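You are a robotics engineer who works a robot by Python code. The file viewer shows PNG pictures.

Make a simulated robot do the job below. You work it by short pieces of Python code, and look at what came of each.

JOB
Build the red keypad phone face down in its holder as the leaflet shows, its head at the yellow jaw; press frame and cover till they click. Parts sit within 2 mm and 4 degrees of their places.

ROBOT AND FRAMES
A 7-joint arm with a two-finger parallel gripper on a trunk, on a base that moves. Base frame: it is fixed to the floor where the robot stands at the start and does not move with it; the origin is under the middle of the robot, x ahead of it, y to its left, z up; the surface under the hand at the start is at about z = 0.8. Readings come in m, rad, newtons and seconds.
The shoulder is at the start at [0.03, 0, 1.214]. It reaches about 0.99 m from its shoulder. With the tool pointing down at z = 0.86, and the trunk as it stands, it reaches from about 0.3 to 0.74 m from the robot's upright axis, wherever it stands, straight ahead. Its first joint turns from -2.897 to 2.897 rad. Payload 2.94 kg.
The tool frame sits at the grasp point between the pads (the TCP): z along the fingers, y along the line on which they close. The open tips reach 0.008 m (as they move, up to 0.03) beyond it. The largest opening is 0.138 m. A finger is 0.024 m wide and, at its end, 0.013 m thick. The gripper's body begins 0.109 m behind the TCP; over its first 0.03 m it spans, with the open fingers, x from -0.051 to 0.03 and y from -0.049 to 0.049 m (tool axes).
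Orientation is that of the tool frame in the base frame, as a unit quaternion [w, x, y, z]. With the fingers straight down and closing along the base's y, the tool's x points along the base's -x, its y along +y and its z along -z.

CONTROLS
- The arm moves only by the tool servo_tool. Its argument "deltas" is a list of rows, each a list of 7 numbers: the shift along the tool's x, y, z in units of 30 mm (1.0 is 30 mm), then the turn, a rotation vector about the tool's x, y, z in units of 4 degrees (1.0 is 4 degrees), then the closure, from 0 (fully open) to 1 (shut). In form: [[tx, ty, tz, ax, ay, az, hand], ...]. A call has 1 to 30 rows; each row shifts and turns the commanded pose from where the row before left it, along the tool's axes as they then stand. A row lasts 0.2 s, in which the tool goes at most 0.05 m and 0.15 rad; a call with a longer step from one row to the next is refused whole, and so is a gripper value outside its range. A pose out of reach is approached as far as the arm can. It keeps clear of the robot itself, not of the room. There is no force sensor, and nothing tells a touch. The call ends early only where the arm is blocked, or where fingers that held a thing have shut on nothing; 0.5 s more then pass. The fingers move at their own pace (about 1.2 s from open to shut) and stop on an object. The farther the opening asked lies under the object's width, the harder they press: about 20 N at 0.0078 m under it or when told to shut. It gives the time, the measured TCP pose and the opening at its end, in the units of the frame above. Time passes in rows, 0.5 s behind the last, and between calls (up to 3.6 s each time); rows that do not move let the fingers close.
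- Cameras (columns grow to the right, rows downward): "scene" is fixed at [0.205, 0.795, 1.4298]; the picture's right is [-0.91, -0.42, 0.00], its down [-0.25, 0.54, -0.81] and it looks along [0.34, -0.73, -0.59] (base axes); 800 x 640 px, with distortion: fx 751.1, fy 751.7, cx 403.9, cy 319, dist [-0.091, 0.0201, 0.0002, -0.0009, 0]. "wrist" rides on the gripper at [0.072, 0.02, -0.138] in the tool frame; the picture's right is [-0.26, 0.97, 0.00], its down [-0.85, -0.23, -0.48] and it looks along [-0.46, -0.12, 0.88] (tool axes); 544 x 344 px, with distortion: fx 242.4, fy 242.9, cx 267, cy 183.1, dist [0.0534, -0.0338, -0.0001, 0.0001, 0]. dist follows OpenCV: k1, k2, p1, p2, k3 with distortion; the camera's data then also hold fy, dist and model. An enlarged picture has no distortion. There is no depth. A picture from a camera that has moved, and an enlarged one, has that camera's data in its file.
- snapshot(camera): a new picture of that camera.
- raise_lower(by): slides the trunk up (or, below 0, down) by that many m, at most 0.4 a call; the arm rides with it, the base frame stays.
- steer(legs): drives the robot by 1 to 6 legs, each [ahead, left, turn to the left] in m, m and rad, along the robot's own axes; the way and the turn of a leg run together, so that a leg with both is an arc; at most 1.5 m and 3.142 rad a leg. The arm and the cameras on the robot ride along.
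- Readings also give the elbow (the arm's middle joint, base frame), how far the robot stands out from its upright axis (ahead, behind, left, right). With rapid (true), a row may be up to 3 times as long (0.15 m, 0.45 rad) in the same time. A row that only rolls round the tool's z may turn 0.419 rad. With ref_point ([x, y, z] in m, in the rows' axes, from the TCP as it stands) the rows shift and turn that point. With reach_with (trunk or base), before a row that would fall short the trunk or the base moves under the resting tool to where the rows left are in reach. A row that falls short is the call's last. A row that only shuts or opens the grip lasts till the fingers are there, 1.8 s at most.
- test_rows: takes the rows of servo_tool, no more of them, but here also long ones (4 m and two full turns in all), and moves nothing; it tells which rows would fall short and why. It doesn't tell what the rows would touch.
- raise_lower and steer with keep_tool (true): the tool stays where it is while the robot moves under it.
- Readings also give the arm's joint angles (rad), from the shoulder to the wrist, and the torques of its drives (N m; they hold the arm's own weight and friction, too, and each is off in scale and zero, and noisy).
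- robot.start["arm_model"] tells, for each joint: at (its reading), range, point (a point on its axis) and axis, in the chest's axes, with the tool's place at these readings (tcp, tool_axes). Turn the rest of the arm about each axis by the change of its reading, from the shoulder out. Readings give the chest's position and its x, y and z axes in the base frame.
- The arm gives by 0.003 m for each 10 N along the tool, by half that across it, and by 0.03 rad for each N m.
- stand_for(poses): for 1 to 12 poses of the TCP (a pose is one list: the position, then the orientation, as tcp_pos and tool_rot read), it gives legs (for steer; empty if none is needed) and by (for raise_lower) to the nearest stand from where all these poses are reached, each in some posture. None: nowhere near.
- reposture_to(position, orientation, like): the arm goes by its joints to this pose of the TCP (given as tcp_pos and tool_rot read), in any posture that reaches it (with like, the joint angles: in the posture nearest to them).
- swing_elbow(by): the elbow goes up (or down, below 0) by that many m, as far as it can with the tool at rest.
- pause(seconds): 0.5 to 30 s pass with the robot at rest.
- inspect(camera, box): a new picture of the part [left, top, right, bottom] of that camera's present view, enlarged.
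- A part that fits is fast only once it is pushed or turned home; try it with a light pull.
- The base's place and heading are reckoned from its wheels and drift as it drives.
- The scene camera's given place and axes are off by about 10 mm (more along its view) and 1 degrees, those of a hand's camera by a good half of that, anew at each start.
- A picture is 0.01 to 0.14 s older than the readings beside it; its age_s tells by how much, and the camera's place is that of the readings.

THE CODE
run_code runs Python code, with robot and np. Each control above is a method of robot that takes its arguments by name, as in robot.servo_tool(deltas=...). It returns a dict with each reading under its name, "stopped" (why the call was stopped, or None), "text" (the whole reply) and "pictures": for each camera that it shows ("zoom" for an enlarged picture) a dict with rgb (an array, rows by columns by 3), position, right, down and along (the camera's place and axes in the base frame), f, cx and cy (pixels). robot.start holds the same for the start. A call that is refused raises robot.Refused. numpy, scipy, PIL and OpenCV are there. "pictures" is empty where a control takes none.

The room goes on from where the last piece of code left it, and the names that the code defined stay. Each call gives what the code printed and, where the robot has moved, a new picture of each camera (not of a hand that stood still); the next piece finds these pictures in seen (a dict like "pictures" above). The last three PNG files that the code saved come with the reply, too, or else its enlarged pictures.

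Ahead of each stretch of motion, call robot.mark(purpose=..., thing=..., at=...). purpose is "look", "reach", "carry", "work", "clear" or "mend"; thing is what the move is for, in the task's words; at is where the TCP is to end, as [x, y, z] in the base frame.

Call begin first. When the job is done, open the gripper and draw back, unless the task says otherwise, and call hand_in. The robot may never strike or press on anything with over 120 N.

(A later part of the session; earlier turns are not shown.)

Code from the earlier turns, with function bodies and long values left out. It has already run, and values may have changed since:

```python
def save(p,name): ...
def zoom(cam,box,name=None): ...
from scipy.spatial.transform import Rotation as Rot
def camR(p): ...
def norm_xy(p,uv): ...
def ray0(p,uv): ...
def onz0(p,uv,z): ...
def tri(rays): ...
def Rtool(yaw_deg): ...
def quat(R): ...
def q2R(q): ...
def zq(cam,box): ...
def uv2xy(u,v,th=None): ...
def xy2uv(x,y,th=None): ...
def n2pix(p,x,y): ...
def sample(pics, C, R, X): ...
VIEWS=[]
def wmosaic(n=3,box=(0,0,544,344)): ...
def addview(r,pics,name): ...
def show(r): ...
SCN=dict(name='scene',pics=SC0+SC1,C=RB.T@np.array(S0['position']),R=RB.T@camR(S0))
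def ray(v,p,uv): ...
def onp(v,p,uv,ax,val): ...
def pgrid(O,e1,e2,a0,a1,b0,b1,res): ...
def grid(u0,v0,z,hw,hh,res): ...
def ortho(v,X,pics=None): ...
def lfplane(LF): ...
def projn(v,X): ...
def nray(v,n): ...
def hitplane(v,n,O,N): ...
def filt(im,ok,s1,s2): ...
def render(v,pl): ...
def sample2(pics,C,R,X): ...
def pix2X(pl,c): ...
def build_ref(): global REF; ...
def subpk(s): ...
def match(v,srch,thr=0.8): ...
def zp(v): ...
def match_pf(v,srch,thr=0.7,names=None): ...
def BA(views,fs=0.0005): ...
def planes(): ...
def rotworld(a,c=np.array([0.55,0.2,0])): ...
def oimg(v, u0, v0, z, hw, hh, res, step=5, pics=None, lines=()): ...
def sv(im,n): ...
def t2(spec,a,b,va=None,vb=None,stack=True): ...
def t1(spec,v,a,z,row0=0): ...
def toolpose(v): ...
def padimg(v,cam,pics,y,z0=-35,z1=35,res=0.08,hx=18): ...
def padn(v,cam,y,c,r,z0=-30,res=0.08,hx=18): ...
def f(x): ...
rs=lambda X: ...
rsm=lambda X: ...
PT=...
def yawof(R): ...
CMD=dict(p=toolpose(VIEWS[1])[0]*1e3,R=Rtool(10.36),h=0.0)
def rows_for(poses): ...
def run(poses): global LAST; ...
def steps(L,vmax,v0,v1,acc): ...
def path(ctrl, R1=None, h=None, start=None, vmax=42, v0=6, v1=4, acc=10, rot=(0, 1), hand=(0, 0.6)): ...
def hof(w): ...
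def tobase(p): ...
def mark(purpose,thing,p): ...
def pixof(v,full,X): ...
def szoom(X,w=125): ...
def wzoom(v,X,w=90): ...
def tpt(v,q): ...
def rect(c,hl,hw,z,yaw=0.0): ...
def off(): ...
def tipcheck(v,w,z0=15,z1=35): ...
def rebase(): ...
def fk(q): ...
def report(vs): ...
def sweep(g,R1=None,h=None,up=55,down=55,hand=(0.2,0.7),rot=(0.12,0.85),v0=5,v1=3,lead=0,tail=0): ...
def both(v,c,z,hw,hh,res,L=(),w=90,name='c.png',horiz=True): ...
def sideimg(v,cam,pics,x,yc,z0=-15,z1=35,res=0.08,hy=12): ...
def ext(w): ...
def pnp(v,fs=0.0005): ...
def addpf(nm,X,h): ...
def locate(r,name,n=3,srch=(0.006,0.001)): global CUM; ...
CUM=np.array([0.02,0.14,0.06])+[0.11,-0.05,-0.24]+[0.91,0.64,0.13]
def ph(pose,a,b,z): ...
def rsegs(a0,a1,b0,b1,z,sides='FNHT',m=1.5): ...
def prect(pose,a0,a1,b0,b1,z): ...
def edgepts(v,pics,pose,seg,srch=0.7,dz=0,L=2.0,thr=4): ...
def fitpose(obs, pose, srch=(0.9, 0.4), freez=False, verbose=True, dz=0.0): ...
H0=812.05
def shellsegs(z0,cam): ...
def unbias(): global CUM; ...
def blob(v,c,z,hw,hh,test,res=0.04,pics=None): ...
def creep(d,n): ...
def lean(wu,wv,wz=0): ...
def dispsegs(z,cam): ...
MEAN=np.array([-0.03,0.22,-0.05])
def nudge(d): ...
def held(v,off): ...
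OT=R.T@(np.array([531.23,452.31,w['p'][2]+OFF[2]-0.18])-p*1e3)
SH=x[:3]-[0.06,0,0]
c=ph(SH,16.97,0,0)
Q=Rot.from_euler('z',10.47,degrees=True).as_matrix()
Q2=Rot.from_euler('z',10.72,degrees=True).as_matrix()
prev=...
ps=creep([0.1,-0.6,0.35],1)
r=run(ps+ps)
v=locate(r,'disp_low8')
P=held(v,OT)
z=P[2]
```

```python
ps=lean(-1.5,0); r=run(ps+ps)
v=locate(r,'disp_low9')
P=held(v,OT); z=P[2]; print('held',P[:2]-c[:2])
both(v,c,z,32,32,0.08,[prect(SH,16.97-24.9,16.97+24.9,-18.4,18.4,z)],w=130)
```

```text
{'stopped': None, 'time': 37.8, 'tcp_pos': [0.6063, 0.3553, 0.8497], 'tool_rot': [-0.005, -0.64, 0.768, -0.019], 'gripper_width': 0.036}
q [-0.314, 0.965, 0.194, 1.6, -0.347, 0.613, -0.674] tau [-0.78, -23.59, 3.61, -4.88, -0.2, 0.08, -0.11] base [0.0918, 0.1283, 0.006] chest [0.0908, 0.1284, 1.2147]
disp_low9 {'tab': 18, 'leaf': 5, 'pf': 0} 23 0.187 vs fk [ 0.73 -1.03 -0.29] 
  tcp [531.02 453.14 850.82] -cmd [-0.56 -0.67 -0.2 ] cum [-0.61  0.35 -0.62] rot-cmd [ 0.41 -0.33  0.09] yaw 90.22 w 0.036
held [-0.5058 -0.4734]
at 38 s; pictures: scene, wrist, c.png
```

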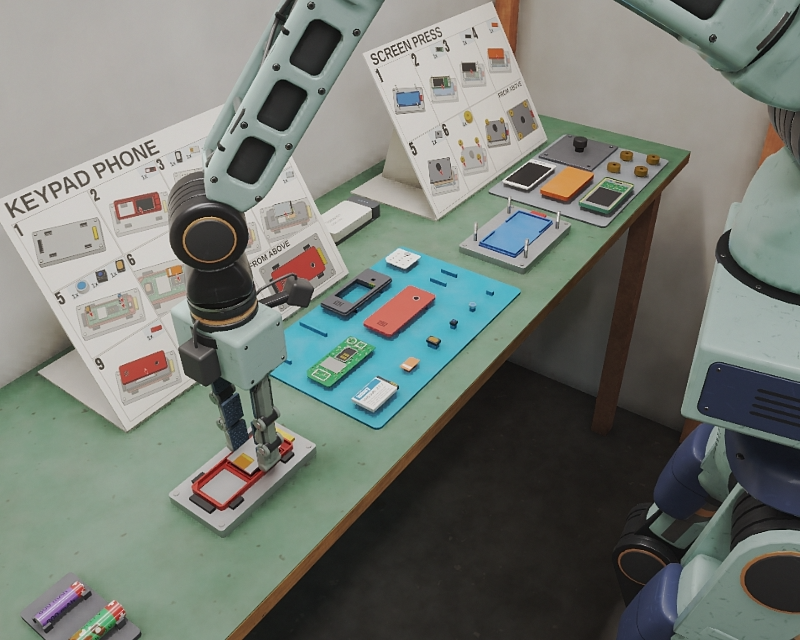

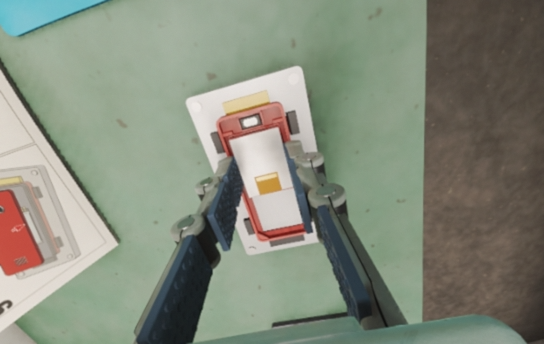

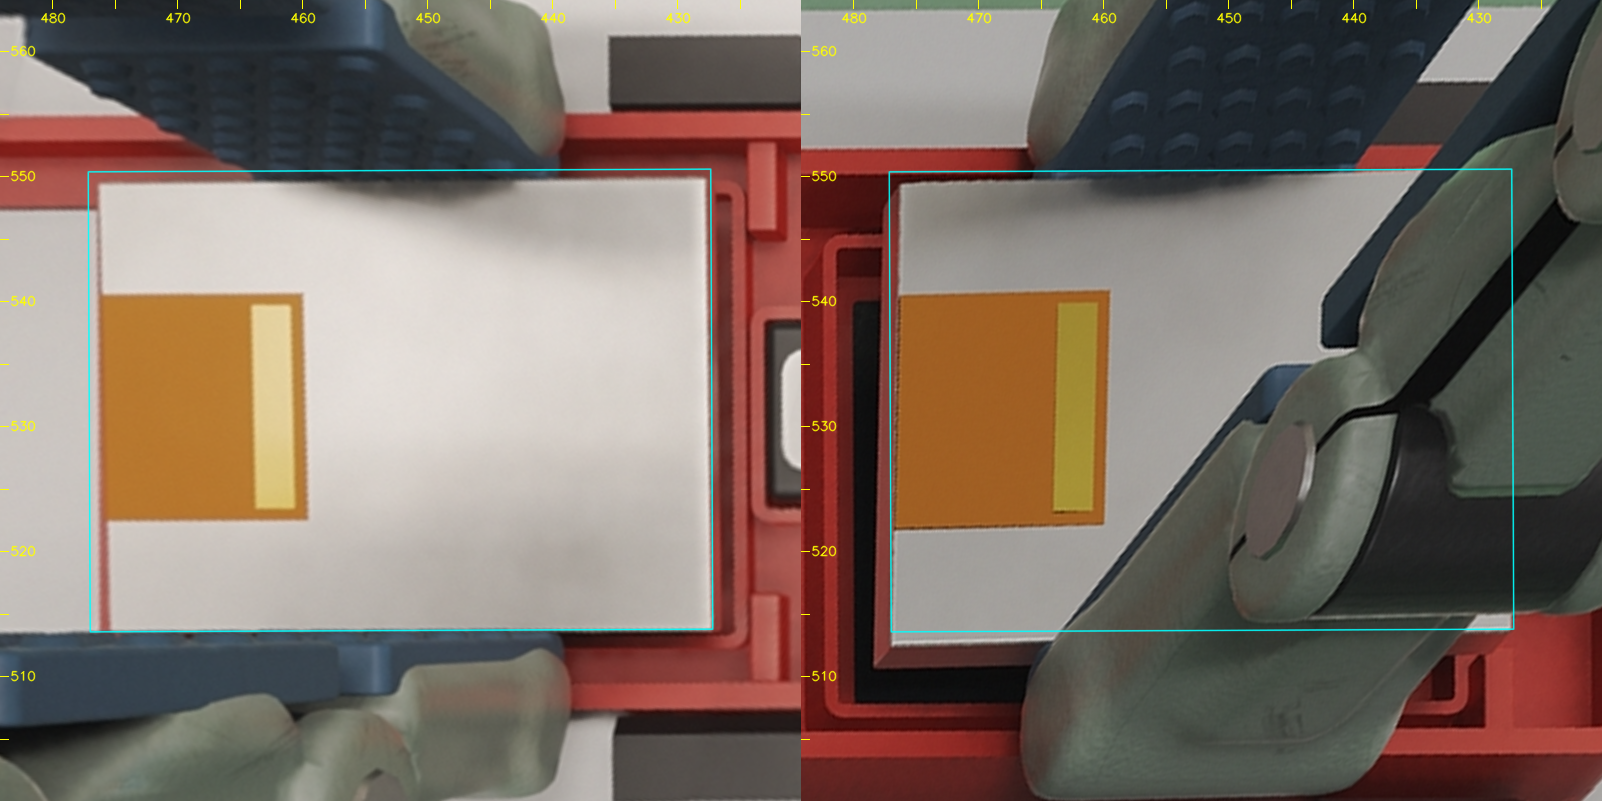

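```python
SAMP=[np.array(s) for s in [(-0.38,0.7,-0.7),(0.13,0.09,-0.18),(0.16,-0.3,-0.38),(0.36,-0.08,-0.2),(0.04,0.37,0.5),(-0.04,0.53,0.56),(-0.51,0.52,0.05),(-0.09,-0.75,-1.2),(0.37,-0.9,-0.94),(0.07,0.05,-1.14),(-0.06,1.02,-0.42),(-0.61,0.35,-0.62)]]
def getmean():
    w=0.93**np.arange(len(SAMP))[::-1]; return (np.array(SAMP)*w[:,None]).sum(0)/w.sum()
ROTM=Rot.from_rotvec([0.4,-0.25,0.1],degrees=True).as_matrix()
def align(OT,c,zmin,tol,name,R1=None,tries=4,zcontact=None,ok=None):
    global MEAN
    v=VIEWS[-1]
    for i in range(tries+1):
        e=held(v,OT)[:2]-np.array(c[:2]); print('   off',e.round(2),'z',round(v['p'][2],2))
        good=ok(v,e) if ok else bool(np.all(np.abs(e)<=tol))
        if R1 is None and good and (zcontact is None or v['p'][2]>zcontact): return True
        if i==tries: return False
        MEAN=getmean(); unbias(); R=CMD['R'] if R1 is None else R1
        Re=toolpose(v)[1] if R1 is None else ROTM@R1
        g=np.r_[np.array(c[:2])-(Re@OT)[:2],max(zmin,CMD['p'][2]-0.56)]
        dxy=np.linalg.norm(g[:2]-CMD['p'][:2])
        if np.linalg.norm(g-CMD['p'])<0.54 and R1 is None: g[2]=CMD['p'][2]+np.sqrt(0.56**2-dxy**2)
        r=run([(g,R,CMD['h'])]*2); R1=None
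        v=locate(r,name+str(i)); SAMP.append(CUM.copy())
okk=align(OT,c,850.1,0.3,'disp_al',R1=Rtool(90.1),zcontact=849.4)
v=VIEWS[-1]; P=held(v,OT); z=P[2]; print(okk)
both(v,c,z,32,32,0.08,[prect(SH,16.97-24.9,16.97+24.9,-18.4,18.4,z)],w=130)
```

```text
off [-0.51 -0.47] z 850.82
{'stopped': None, 'time': 38.5, 'tcp_pos': [0.6055, 0.3558, 0.8488], 'tool_rot': [0.0, -0.64, 0.768, -0.001], 'gripper_width': 0.036}
q [-0.274, 0.972, 0.223, 1.6, -0.33, 0.607, -0.709] tau [-1.17, -23.81, 3.58, -4.27, -0.15, -0.1, -0.14] base [0.0918, 0.1282, 0.006] chest [0.0906, 0.1284, 1.2147]
disp_al0 {'tab': 19, 'leaf': 4, 'pf': 0} 23 0.204 vs fk [0.39 0.32 0.85] 
  tcp [531.44 452.67 849.67] -cmd [-0.67 -0.11 -0.76] cum [-0.74  0.03 -1.2 ] rot-cmd [ 0.28 -0.34  0.07] yaw 90.17 w 0.036
   off [-0.63 -0.17] z 849.67
{'stopped': None, 'time': 39.0, 'tcp_pos': [0.6053, 0.3556, 0.8499], 'tool_rot': [0.001, -0.641, 0.768, -0.002], 'gripper_width': 0.036}
q [-0.274, 0.969, 0.223, 1.602, -0.332, 0.607, -0.709] tau [-0.54, -23.63, 4.13, -4.68, -0.02, 0.07, -0.28] base [0.0918, 0.1283, 0.006] chest [0.0907, 0.1282, 1.2148]
disp_al1 {'tab': 19, 'leaf': 4, 'pf': 0} 23 0.212 vs fk [-0.42  0.61 -0.53] 
  tcp [531.3  453.03 850.29] -cmd [-0.77  0.19 -0.61] cum [-0.92  0.32 -1.13] rot-cmd [ 0.2  -0.43  0.1 ] yaw 90.2 w 0.036
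   off [-0.73  0.16] z 850.29
{'stopped': None, 'time': 39.5, 'tcp_pos': [0.6052, 0.3556, 0.8498], 'tool_rot': [0.0, -0.641, 0.768, -0.001], 'gripper_width': 0.036}
q [-0.274, 0.969, 0.223, 1.602, -0.332, 0.607, -0.709] tau [-0.4, -23.66, 4.01, -4.79, -0.01, -0.05, -0.18] base [0.0918, 0.1283, 0.006] chest [0.0907, 0.1283, 1.2148]
disp_al2 {'tab': 19, 'leaf': 4, 'pf': 0} 23 0.264 vs fk [-0.12 -0.07  0.27] 
  tcp [531.18 452.97 850.56] -cmd [-0.86  0.09  0.29] cum [-1.09  0.24 -0.31] rot-cmd [ 0.2  -0.42  0.1 ] yaw 90.2 w 0.036
   off [-0.86  0.09] z 850.56
{'stopped': None, 'time': 40.0, 'tcp_pos': [0.6052, 0.3556, 0.8498], 'tool_rot': [0.0, -0.641, 0.768, -0.001], 'gripper_width': 0.036}
q [-0.274, 0.969, 0.223, 1.602, -0.332, 0.607, -0.709] tau [-0.58, -23.84, 3.82, -4.68, -0.01, 0.01, -0.19] base [0.0918, 0.1283, 0.006] chest [0.0907, 0.1283, 1.2148]
disp_al3 {'tab': 19, 'leaf': 4, 'pf': 0} 23 0.228 vs fk [-0.04  0.   -0.04] 
  tcp [531.14 452.97 850.52] -cmd [-0.9   0.09 -0.34] cum [-1.22  0.25 -0.9 ] rot-cmd [ 0.19 -0.43  0.1 ] yaw 90.2 w 0.036
   off [-0.9   0.09] z 850.52
False
at 40 s; pictures: scene, wrist, c.png
```

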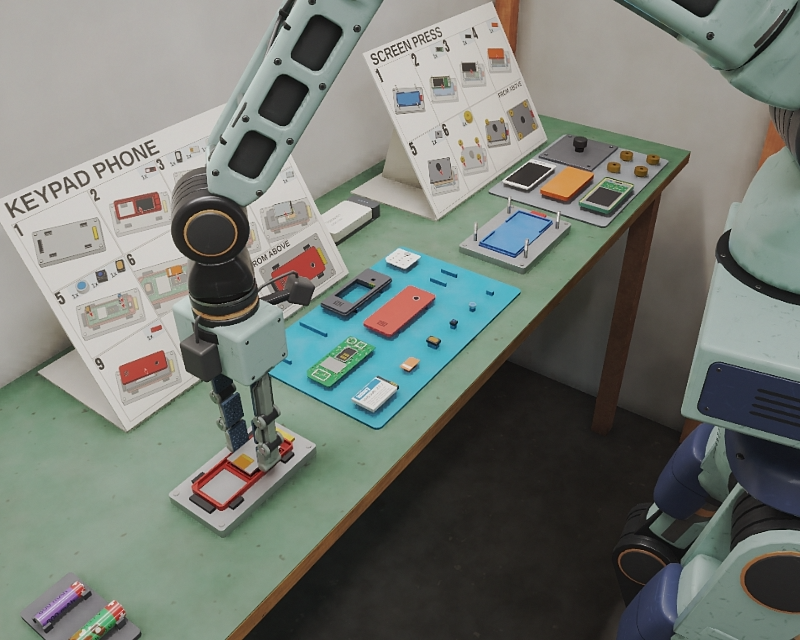

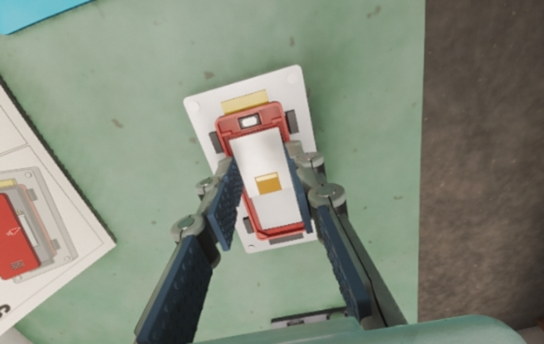

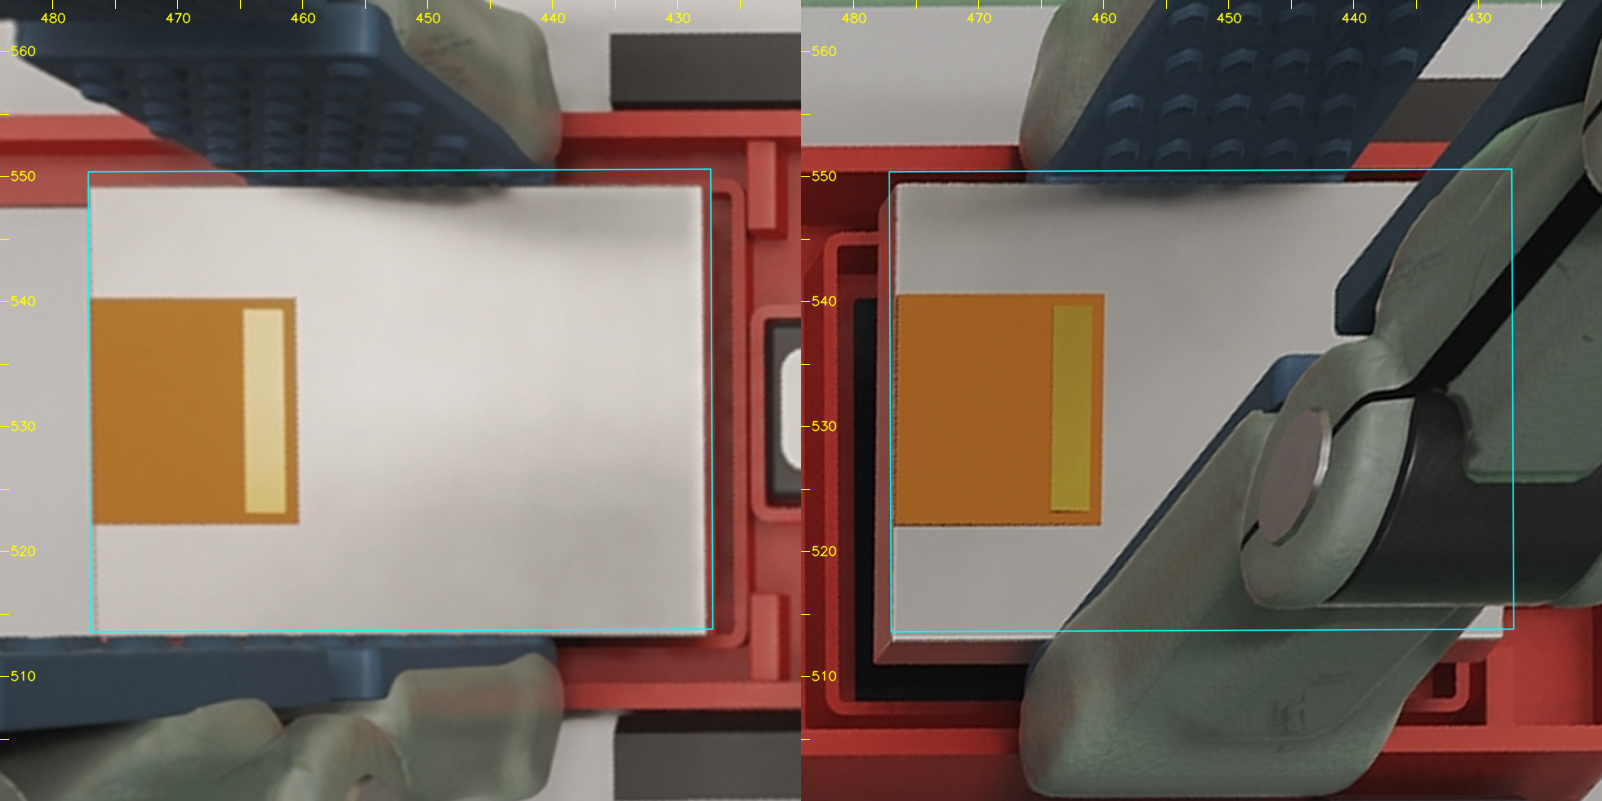

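```python
def jac(q):
    p0,R0=fk(q); J=np.zeros((6,7))
    for i in range(7):
        qq=np.array(q,float); qq[i]+=1e-6; p,R=fk(qq); J[:3,i]=Q2@(p-p0)/1e-6; J[3:,i]=Q2@Rot.from_matrix(R@R0.T).as_rotvec()/1e-6
    return J
prev=None
for w in VIEWS[2:]:
    if w['name']=='disp_low_b': continue
    p,R=toolpose(w)
    if prev is not None and np.linalg.norm(p-prev[0])<0.03:
        J=jac(w['r']['joint angles']); d=np.r_[p-prev[0],Rot.from_matrix(R@prev[1].T).as_rotvec()]
        cm=np.r_[d[:3]-(p-w['cmd']['p']*1e-3),Rot.from_matrix(w['cmd']['R']@prev[2]['cmd']['R'].T).as_rotvec()]
        Ji=np.linalg.pinv(J)
        print('%-10s dt %.1f'%(w['name'],w['r']['time']-prev[2]['r']['time']),'cmd',(cm[:3]*1e3).round(2),'mov',(d*1e3).round(2))
        print('      dq cmd',(Ji@cm*1e3).round(1),'\n      dq act',(Ji@d*1e3).round(1),'read',((np.array(w['r']['joint angles'])-prev[2]['r']['joint angles'])*1e3).round(0))
    prev=(p,R,w)
print(np.linalg.svd(J)[2][-1]); print(J)
```

```text
grip_shell dt 1.7 cmd [  0.57  -1.48 -20.52] mov [ -1.01   0.09 -19.92   0.64   0.05  -0.9 ]
      dq cmd [ -4.4  43.2  -9.9 -18.   -7.7 -26.    1.6] 
      dq act [ -6.9  39.5 -10.  -11.9  -7.  -28.7   5.7] read [ -7.  39. -10. -11.  -7. -28.   7.]
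shell_down dt 1.0 cmd [-1.23 -0.2  -6.41] mov [-0.54 -0.52 -5.7  -0.47 -0.08 -0.23]
      dq cmd [ -3.3  11.5  -3.8  -0.2  -2.6 -11.6   3.3] 
      dq act [-2.3 10.7 -3.6 -1.5 -2.4 -9.3  2.3] read [-2. 11. -3. -2. -4. -8.  2.]
shell_open dt 0.6 cmd [-0.29 -0.23  0.03] mov [ 0.1  -0.09 -0.19  0.39  0.08  0.31]
      dq cmd [ 0.1 -0.8 -0.1  1.7 -0.1 -0.9  0.2] 
      dq act [ 0.6  0.4  0.3 -0.1 -0.1 -0.5 -0.7] read [ 0.  0.  0.  0.  0. -2.  0.]
at_ear2    dt 0.6 cmd [-1.05 -0.55 -3.1 ] mov [-1.65 -0.29 -2.73 -0.   -0.6  -0.26]
      dq cmd [-2.4  6.9 -5.5  0.2 -3.  -8.1  1.5] 
      dq act [ -2.8   4.9  -6.1   3.3  -3.1 -10.1   2.3] read [ -2.   3.  -7.   4.  -3. -10.   3.]
grip_ear   dt 1.2 cmd [ 0.54 -0.21 -0.49] mov [ 0.3  -0.69 -1.1  -0.25  0.15 -0.01]
      dq cmd [-0.   1.9 -0.  -2.3 -0.1  0.5 -0.3] 
      dq act [ 0.1  3.4 -1.2 -2.7 -0.9 -0.8 -0.5] read [ 0.  4.  0. -4. -2.  2. -2.]
ear_low    dt 0.7 cmd [-0.1   0.55 -1.32] mov [ 0.26  0.17 -1.28 -0.17 -0.64  0.18]
      dq cmd [-1.7  3.2 -0.8 -1.9 -0.4 -1.4  1.2] 
      dq act [-1.2  3.  -1.2 -1.7 -0.9 -1.8  0.7] read [ 0.  4. -2. -2.  0. -4.  0.]
ear_low2   dt 1.2 cmd [-0.3   0.35 -0.3 ] mov [-0.62  0.8   0.21 -0.19  0.03  0.  ]
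      dq cmd [-1.1  0.5 -0.3  0.  -0.1 -0.6  1. ] 
      dq act [-2.1 -0.6 -0.1  0.3  0.2  0.3  1.9] read [-2. -2.  0.  2.  0.  2.  1.]
ear_low3   dt 0.7 cmd [0. 0. 0.] mov [ -0.24   0.38  -0.06 -14.64 -10.29   0.29]
      dq cmd [-17.9  -1.9 -13.8   0.5  -6.9   0.3  15.8] 
      dq act [-22.3  -2.1 -16.5   0.3  -8.2   0.5  19.3] read [-22.  -2. -15.   0.  -9.   0.  20.]
ear_low4   dt 0.2 cmd [ 0.2  -0.25 -0.35] mov [ 0.16 -0.23  0.12  0.41  0.4  -0.06]
      dq cmd [ 0.5  0.8 -0.2 -0.4 -0.2 -0.4 -0.5] 
      dq act [ 1.3 -0.1  0.7 -0.1  0.3  0.3 -1.1] read [ 1.  0.  0.  0.  0.  0. -2.]
ear_open   dt 0.6 cmd [0. 0. 0.] mov [ 0.01 -0.01  0.04  0.16 -0.41 -0.34]
      dq cmd [0. 0. 0. 0. 0. 0. 0.] 
      dq act [-0.2 -0.3 -0.3  0.5 -0.  -0.7  0.5] read [0. 0. 0. 0. 0. 0. 0.]
grip_disp  dt 1.4 cmd [ 0.05 -0.2  -0.45] mov [ 0.17 -0.13 -0.08 -0.55 -0.67 -0.06]
      dq cmd [ 0.1  1.2 -0.3 -0.7 -0.3 -0.5 -0.2] 
      dq act [-0.5  0.1 -0.7  0.  -0.4 -1.   0.5] read [0. 0. 0. 0. 0. 0. 0.]
disp_low   dt 0.2 cmd [ 0.19 -0.12 -0.57] mov [-0.07 -0.14 -0.28  0.61  0.18  0.43]
      dq cmd [ 0.2  1.4 -0.3 -0.8 -0.2 -0.6 -0.3] 
      dq act [ 0.8  0.3  0.4  0.6 -0.1 -1.1 -0.8] read [ 0.  0.  0.  2.  0. -2.  0.]
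disp_low2  dt 1.0 cmd [-0.    0.01  0.01] mov [ -0.19   0.31   0.17  -8.73 -16.8    0.16]
      dq cmd [-20.7  -8.7 -18.9  15.9 -11.1 -22.3  22.3] 
      dq act [-21.1  -6.3 -17.5   9.7  -9.8 -12.8  21. ] read [-19.  -5. -16.   9.  -9. -12.  19.]
disp_low3  dt 0.5 cmd [0.  0.  1.1] mov [ 0.28 -0.38 -0.04  0.81  1.59 -0.92]
      dq cmd [ 0.4 -2.3  0.6  0.8  0.4  1.6 -0.3] 
      dq act [ 2.7  0.7  1.5 -1.   1.1  1.2 -2. ] read [2. 0. 0. 0. 0. 0. 0.]
disp_low4  dt 0.6 cmd [0.  0.1 0.9] mov [ 0.59 -1.08  0.34 -0.93 -0.98  0.12]
      dq cmd [ 0.2 -1.8  0.5  0.4  0.4  1.4 -0.2] 
      dq act [ 1.  -1.2 -0.9  1.2 -0.8 -0.2 -0.8] read [ 0. -2. -2.  2.  0.  0.  0.]
disp_low5  dt 0.5 cmd [-0.24  0.85  0.1 ] mov [ 0.23  0.69  0.36 -0.65 -0.69  0.73]
      dq cmd [-1.6  0.3  0.1 -1.2  0.3  0.9  1.2] 
      dq act [-1.7  0.1 -0.3 -2.  -0.3  1.8  0.7] read [-2.  2.  0. -4. -1.  3.  0.]
disp_low6  dt 0.6 cmd [-0.36  0.52  0.  ] mov [-0.67  1.48 -0.2   0.23 -0.02 -0.24]
      dq cmd [-1.2  0.  -0.1 -0.1  0.1  0.   1.1] 
      dq act [-3.1  0.9 -0.1 -1.4  0.4  0.3  2.7] read [-3. -2.  0.  0.  1. -2.  4.]
disp_low7  dt 0.4 cmd [ 0.13 -0.44  0.  ] mov [ 0.03 -0.04 -0.05 -0.04 -0.06  0.15]
      dq cmd [ 0.9 -0.3 -0.   0.7 -0.1 -0.4 -0.6] 
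      dq act [ 0.   0.1 -0.1 -0.  -0.1 -0.1 -0.1] read [ 0.  0.  0.  0.  0.  0. -2.]
disp_low8  dt 0.5 cmd [ 0.1  -0.6   0.35] mov [ 0.08 -0.04  1.13 -0.   -0.37 -0.05]
      dq cmd [ 1.2 -1.2  0.2  1.4 -0.  -0.2 -0.9] 
      dq act [ 0.3 -2.5  0.4  1.   0.3  1.2 -0.1] read [ 1. -2.  0.  0.  0.  2.  0.]
disp_low9  dt 0.6 cmd [0. 0. 0.] mov [ -0.56  -0.67  -0.2  -23.45  -4.41  -0.4 ]
      dq cmd [-21.6   6.4 -13.6 -18.3  -5.6  28.   14.6] 
      dq act [-22.5   2.6 -16.1  -8.9  -7.4  16.9  17.9] read [-24.   2. -15.  -9.  -8.  18.  19.]
disp_al0   dt 0.7 cmd [ 1.1  -0.36 -0.39] mov [ 0.43 -0.47 -1.15 29.07 20.72 -0.32]
      dq cmd [ 44.1   5.8  32.8  -1.8  16.8  -3.3 -39.4] 
      dq act [ 41.1   6.6  30.7  -1.1  15.8  -3.8 -36.6] read [ 40.   7.  29.   0.  17.  -6. -35.]
disp_al1   dt 0.5 cmd [0.63 0.17 1.23] mov [-0.14  0.36  0.62 -1.32 -1.57  0.47]
      dq cmd [ 0.9 -1.5  0.9 -1.7  0.6  3.3 -1.2] 
      dq act [-2.7 -1.6 -1.4  0.6 -0.9  0.4  2.3] read [ 0. -3.  0.  2. -2.  0.  0.]
disp_al2   dt 0.5 cmd [ 0.73 -0.16 -0.02] mov [-0.12 -0.07  0.27 -0.09  0.28  0.02]
      dq cmd [ 1.   1.   0.3 -2.2  0.   1.2 -1.3] 
      dq act [ 0.2 -0.7  0.2  0.5  0.2  0.5 -0.2] read [0. 0. 0. 0. 0. 0. 0.]
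disp_al3   dt 0.5 cmd [ 0.86 -0.09  0.29] mov [-0.04  0.   -0.04 -0.17 -0.13 -0.02]
      dq cmd [ 1.2  0.6  0.5 -2.6  0.2  2.1 -1.5] 
      dq act [-0.3  0.  -0.2  0.1 -0.1 -0.1  0.3] read [0. 0. 0. 0. 0. 0. 0.]
[ 0.3304  0.0617  0.465   0.     -0.6607  0.0934  0.475 ]
[[ 0.3108 -0.3266 -0.3097 -0.4722 -0.118  -0.1765 -0.    ]
 [-0.4364 -0.1623  0.5163 -0.2667  0.1007 -0.2069 -0.0001]
 [ 0.     -0.5291  0.0694 -0.2177 -0.0006 -0.0001  0.    ]
 [ 0.     -0.445   0.7383 -0.546   0.3729 -0.7607  0.0032]
 [-0.      0.8955  0.3668  0.8177  0.432   0.649  -0.0023]
 [-1.     -0.      0.5661  0.1823 -0.8212 -0.004  -1.    ]]
at 40 s; pictures: none, as the robot has not moved
```

```python
del SAMP[-3:]
ps=creep([0.2,0,-1.0],1); r=run(ps*4)
v=locate(r,'disp_low10')
P=held(v,OT); z=P[2]; print('held',P[:2]-c[:2])
both(v,c,z,32,32,0.08,[prect(SH,16.97-24.9,16.97+24.9,-18.4,18.4,z)],w=130)
```

```text
{'stopped': None, 'time': 40.9, 'tcp_pos': [0.6066, 0.3548, 0.849], 'tool_rot': [0.0, -0.641, 0.768, -0.001], 'gripper_width': 0.036}
q [-0.274, 0.97, 0.223, 1.599, -0.332, 0.609, -0.71] tau [-0.56, -24.33, 3.79, -4.97, -0.06, 0.0, -0.17] base [0.0918, 0.1283, 0.006] chest [0.0907, 0.1283, 1.2148]
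disp_low10 {'tab': 18, 'leaf': 5, 'pf': 0} 23 0.19 vs fk [ 0.   -0.27 -0.11] 
  tcp [531.87 452.92 850.53] -cmd [ 0.54 -0.05  1.01] cum [-0.69  0.2   0.11] rot-cmd [ 0.2  -0.43  0.1 ] yaw 90.2 w 0.036
held [-0.1604  0.0491]
at 41 s; pictures: scene, wrist, c.png
```

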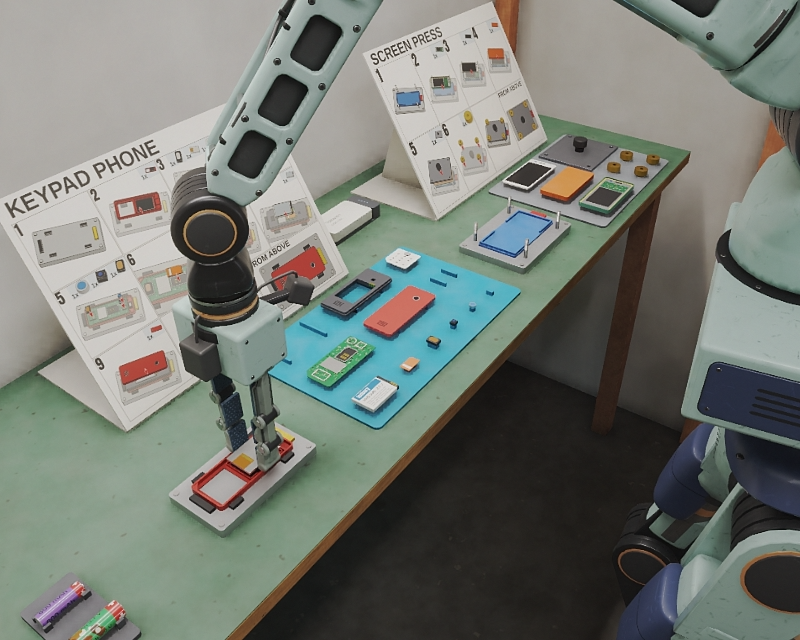

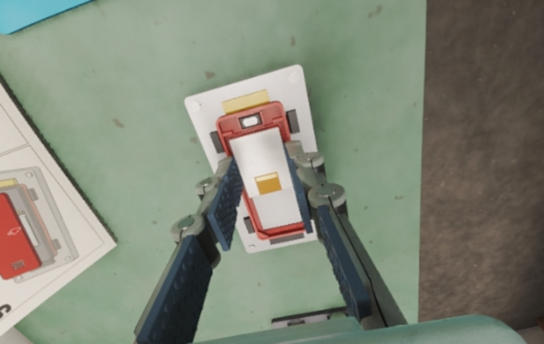

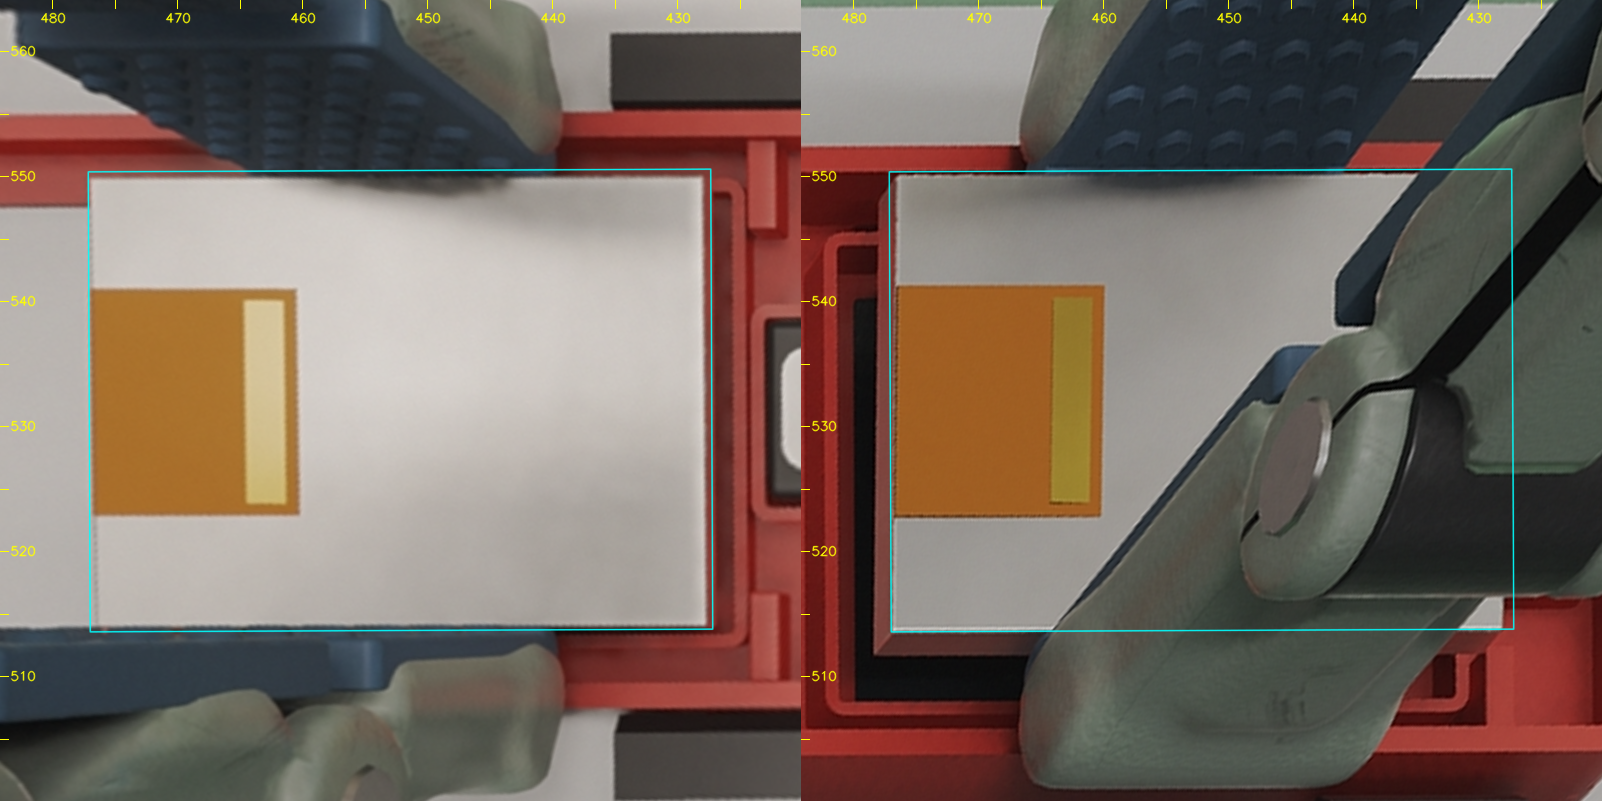

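```python
SAMP.append(CUM.copy())
mark('clear','display',CMD['p'])
r=run([(CMD['p'],CMD['R'],hof(44))])
v=locate(r,'disp_open')
z=H0+1.65+2.6
both(v,c,z,32,32,0.08,[prect(SH,16.97-24.9,16.97+24.9,-18.4,18.4,H0+4.65)],w=130)
```

```text
{'stopped': None, 'time': 41.5, 'tcp_pos': [0.6067, 0.3547, 0.849], 'tool_rot': [0.0, -0.641, 0.768, -0.001], 'gripper_width': 0.0446}
q [-0.274, 0.97, 0.223, 1.599, -0.332, 0.609, -0.71] tau [-0.6, -24.03, 4.04, -4.64, -0.08, -0.03, -0.18] base [0.0918, 0.1283, 0.006] chest [0.0907, 0.1283, 1.2148]
disp_open {'tab': 15, 'leaf': 5, 'pf': 0} 20 0.227 vs fk [ 0.05 -0.06  0.01] 
  tcp [531.92 452.87 850.54] -cmd [ 0.05 -0.06  0.01] cum [-0.64  0.15  0.13] rot-cmd [ 0.19 -0.42  0.11] yaw 90.21 w 0.0446
at 42 s; pictures: scene, wrist, c.png
```

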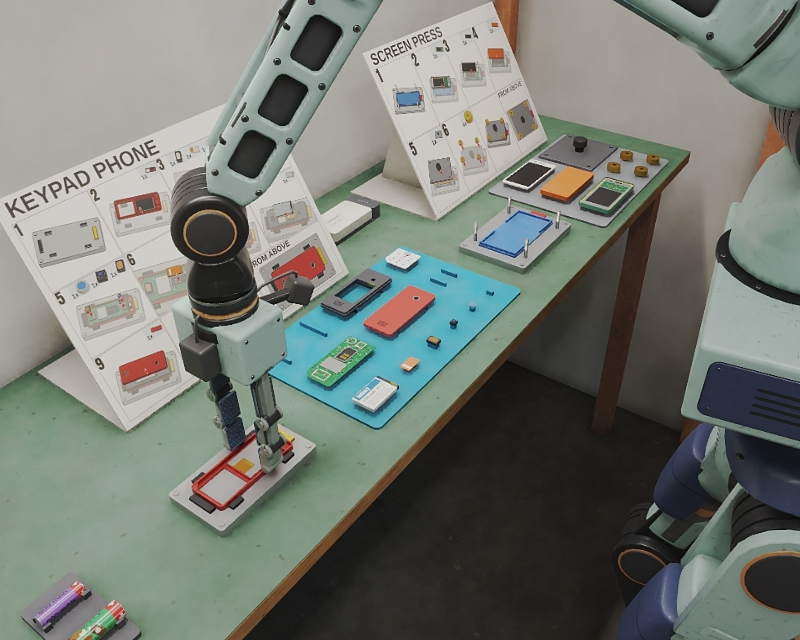

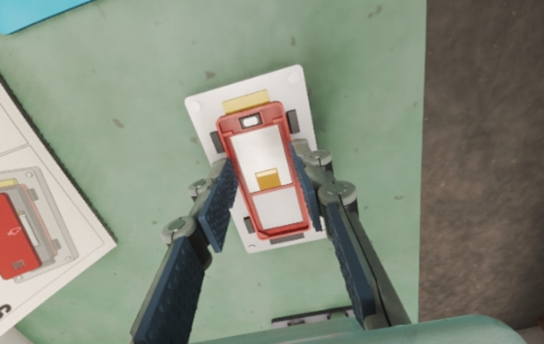

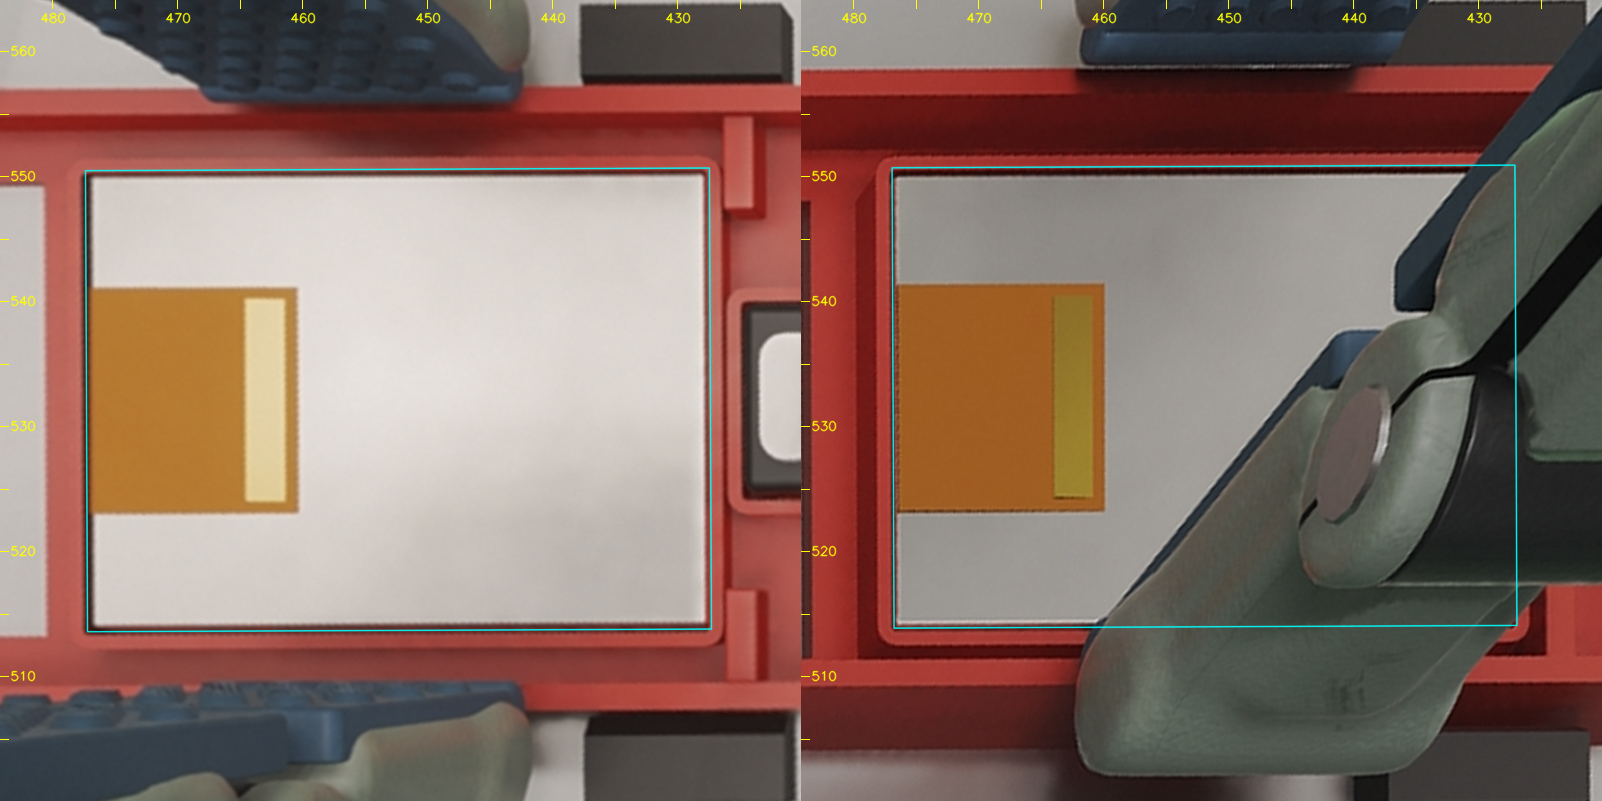

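```python
def meanat(p):
    m=getmean().copy(); f=np.clip((450-p[1])/435,0,1); return m+f*np.array([0.35,0.7,0.4])
def hold(ps,n=1): return ps+[ps[-1]]*n
gp=np.array([PT['key'][0],PT['key'][1],840.9])
MEAN=meanat(gp); unbias()
ps=sweep(gp,None,hof(54)); print(len(ps),MEAN)
mark('reach','keypad',gp)
r=run(hold(ps))
v=locate(r,'at_key'); print('want',gp)
both(v,PT['key'],PT['key'][2],32,32,0.08,[rect(PT['key'],21.67,21.98,PT['key'][2],0.12)],w=130)
HS=[szoom(PT['holder'],130)]
def shellsegs2(z0): return rsegs(-54.98,54.98,-22.38,22.38,z0+7,'FH',4)+rsegs(-54.98,54.98,-22.38,22.38,z0+7,'NT',4)
x=fitpose([(SCN,HS,shellsegs2(H0))],SH)
sv(oimg(SCN,531,469,H0+4.25,64,30,0.08,pics=HS,lines=[prect(SH,16.97-24.45,16.97+24.45,-17.85,17.85,H0+4.25)]),'a.png')
```

```text
18 [ 0.1458  0.8326 -0.0584]
{'stopped': None, 'time': 45.5, 'tcp_pos': [0.6357, -0.0954, 0.8402], 'tool_rot': [0.0, -0.641, 0.767, 0.001], 'gripper_width': 0.0533}
q [0.602, 1.049, 0.276, 1.473, -0.386, 0.677, -1.541] tau [-0.81, -25.05, 4.34, -4.6, -0.1, -0.19, -0.15] base [0.0918, 0.1283, 0.006] chest [0.0907, 0.1283, 1.2148]
at_key {'tab': 8, 'leaf': 6, 'pf': 2} 15 0.416 vs fk [0.32 0.73 0.52] 
  tcp [642.12  14.5  840.69] -cmd [-1.56 -1.06 -0.21] cum [-1.41 -0.22 -0.27] rot-cmd [ 0.49 -0.13  0.22] yaw 90.32 w 0.0533
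want [643.6746  15.5559 840.9   ]
fit [531.91 469.3    0.28   0.     0.     0.  ] sF:0.08(50) sH:0.03(18) sN:-0.11(49) sT:-0.02(18)
at 46 s; pictures: scene, wrist, c.png, a.png
```

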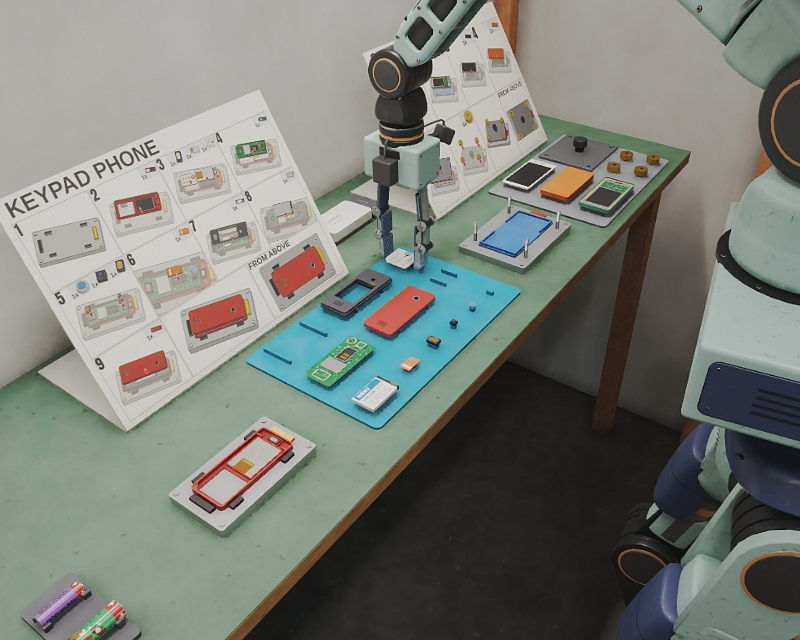

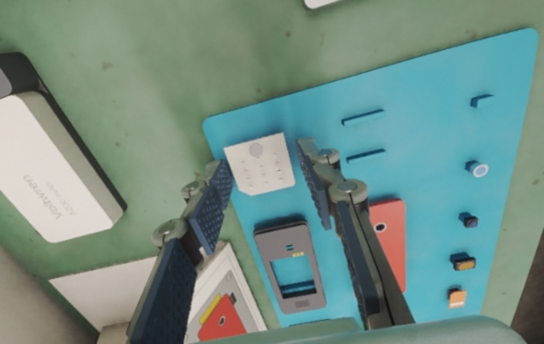

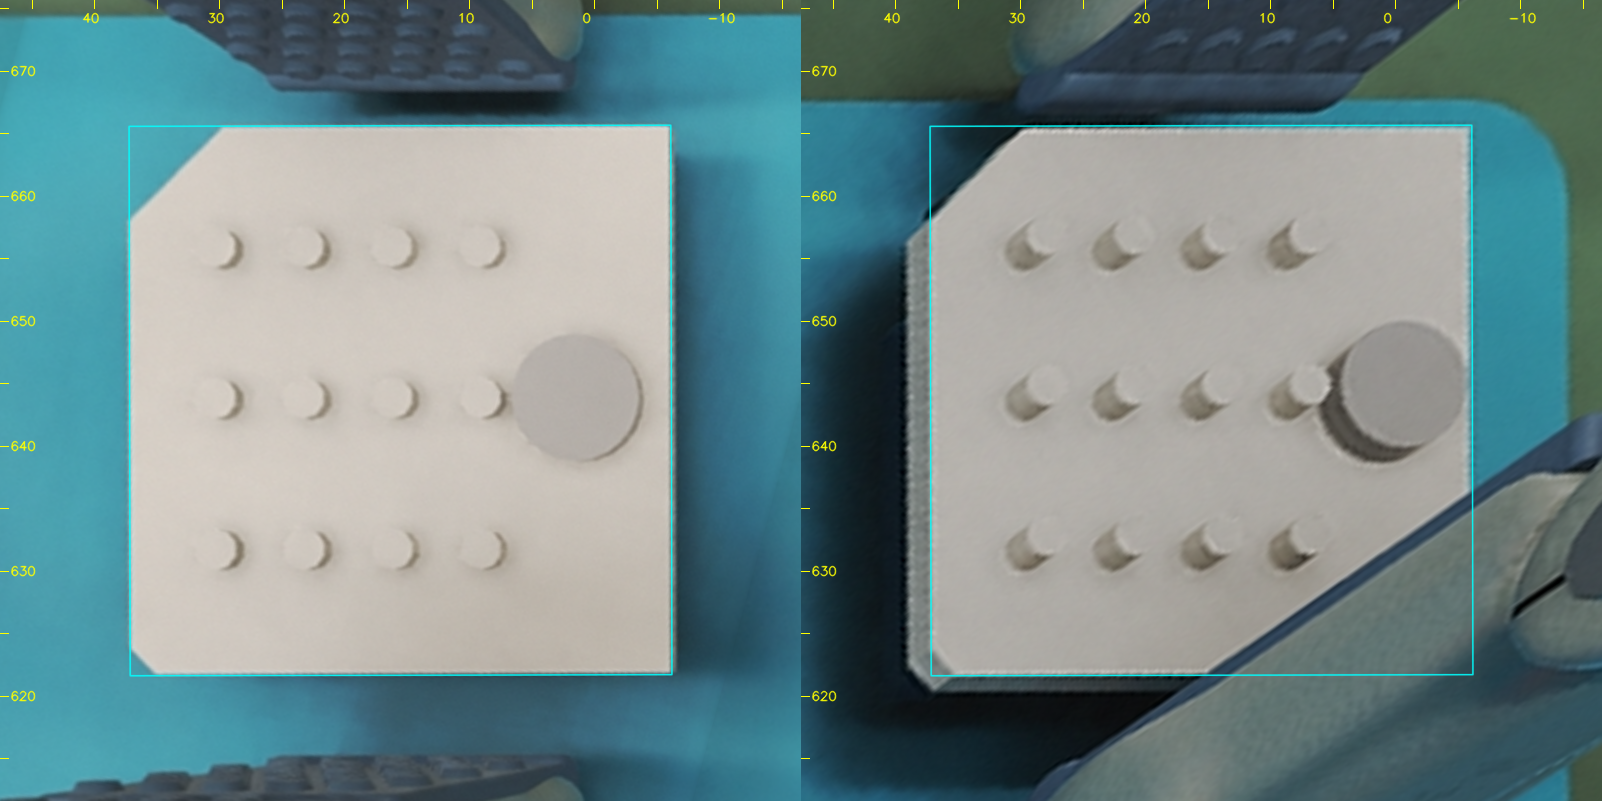

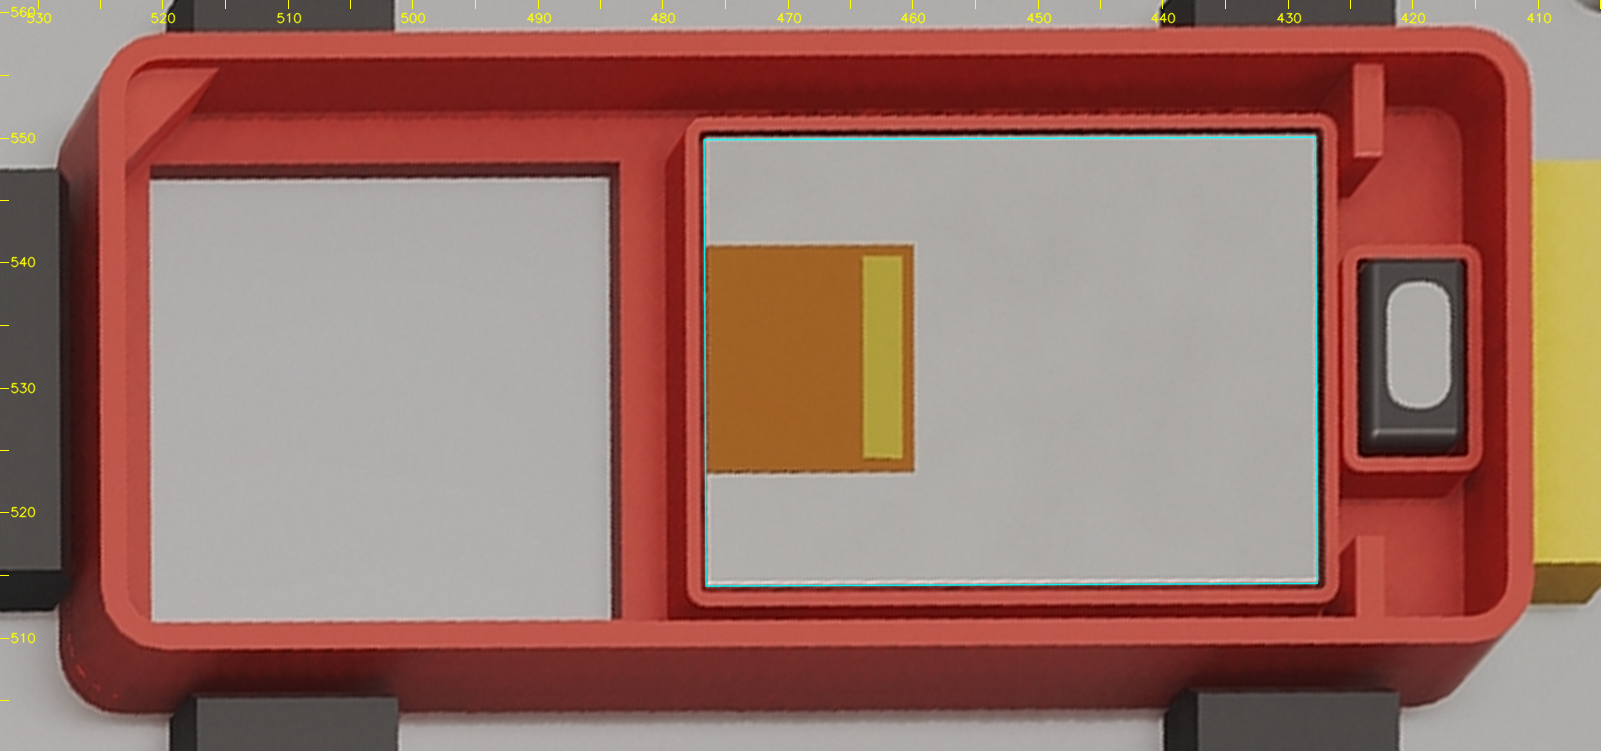

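```python
SH=np.array([531.92,469.22,0.27])
r=run([(CMD['p'],CMD['R'],hof(48)),(CMD['p'],CMD['R'],hof(38.5))])
v=locate(r,'grip_key')
both(v,PT['key'],PT['key'][2],32,32,0.08,[rect(PT['key'],21.6,21.8,PT['key'][2],0.12)],w=130)
def keysegs(z,cam):
    hl,hw=21.6,21.83
    S=[((-13,hw),(20,hw),z,'F'),((-hl,-18),(-hl,13),z,'T')]
    if cam=='w': return S+[((13,-hw),(20,-hw),z,'N'),((hl,-20),(hl,20),z,'H')]
    return S+[((-19,-hw),(-13,-hw),z,'N'),((hl,8),(hl,20),z,'H')]
x=fitpose([(v,zp(v),keysegs(814.2,'w')),(SCN,v['s'],keysegs(814.2,'s'))],[v['p'][0],15.6,0.2],freez=2)
def setheld(v,P):
    p,R=toolpose(v); return R.T@(np.array(P)-p*1e3)
OT=setheld(v,np.r_[x[:2],814.2+x[3]]); print(OT)
```

```text
{'stopped': None, 'time': 46.6, 'tcp_pos': [0.6358, -0.0955, 0.8402], 'tool_rot': [0.001, -0.641, 0.767, 0.0], 'gripper_width': 0.0433}
q [0.6, 1.049, 0.276, 1.473, -0.386, 0.677, -1.541] tau [-0.56, -25.05, 4.62, -4.65, -0.04, -0.04, -0.26] base [0.0918, 0.1283, 0.006] chest [0.0907, 0.1283, 1.2148]
grip_key {'tab': 8, 'leaf': 6, 'pf': 2} 15 0.284 vs fk [-0.   -1.07 -0.47] 
  tcp [642.37  14.52 840.22] -cmd [ 0.25  0.02 -0.47] cum [-1.16 -0.2  -0.73] rot-cmd [ 0.47 -0.14  0.21] yaw 90.31 w 0.0433
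fit [641.87  15.66   0.04   0.86   0.31  -1.61] wF:-0.01(16) wT:-0.19(4) wN:0.59(3) wH:0.06(16) sT:0.01(7) sH:0.09(2)
[-0.9338  0.5561 25.1695]
at 47 s; pictures: scene, wrist, c.png
```

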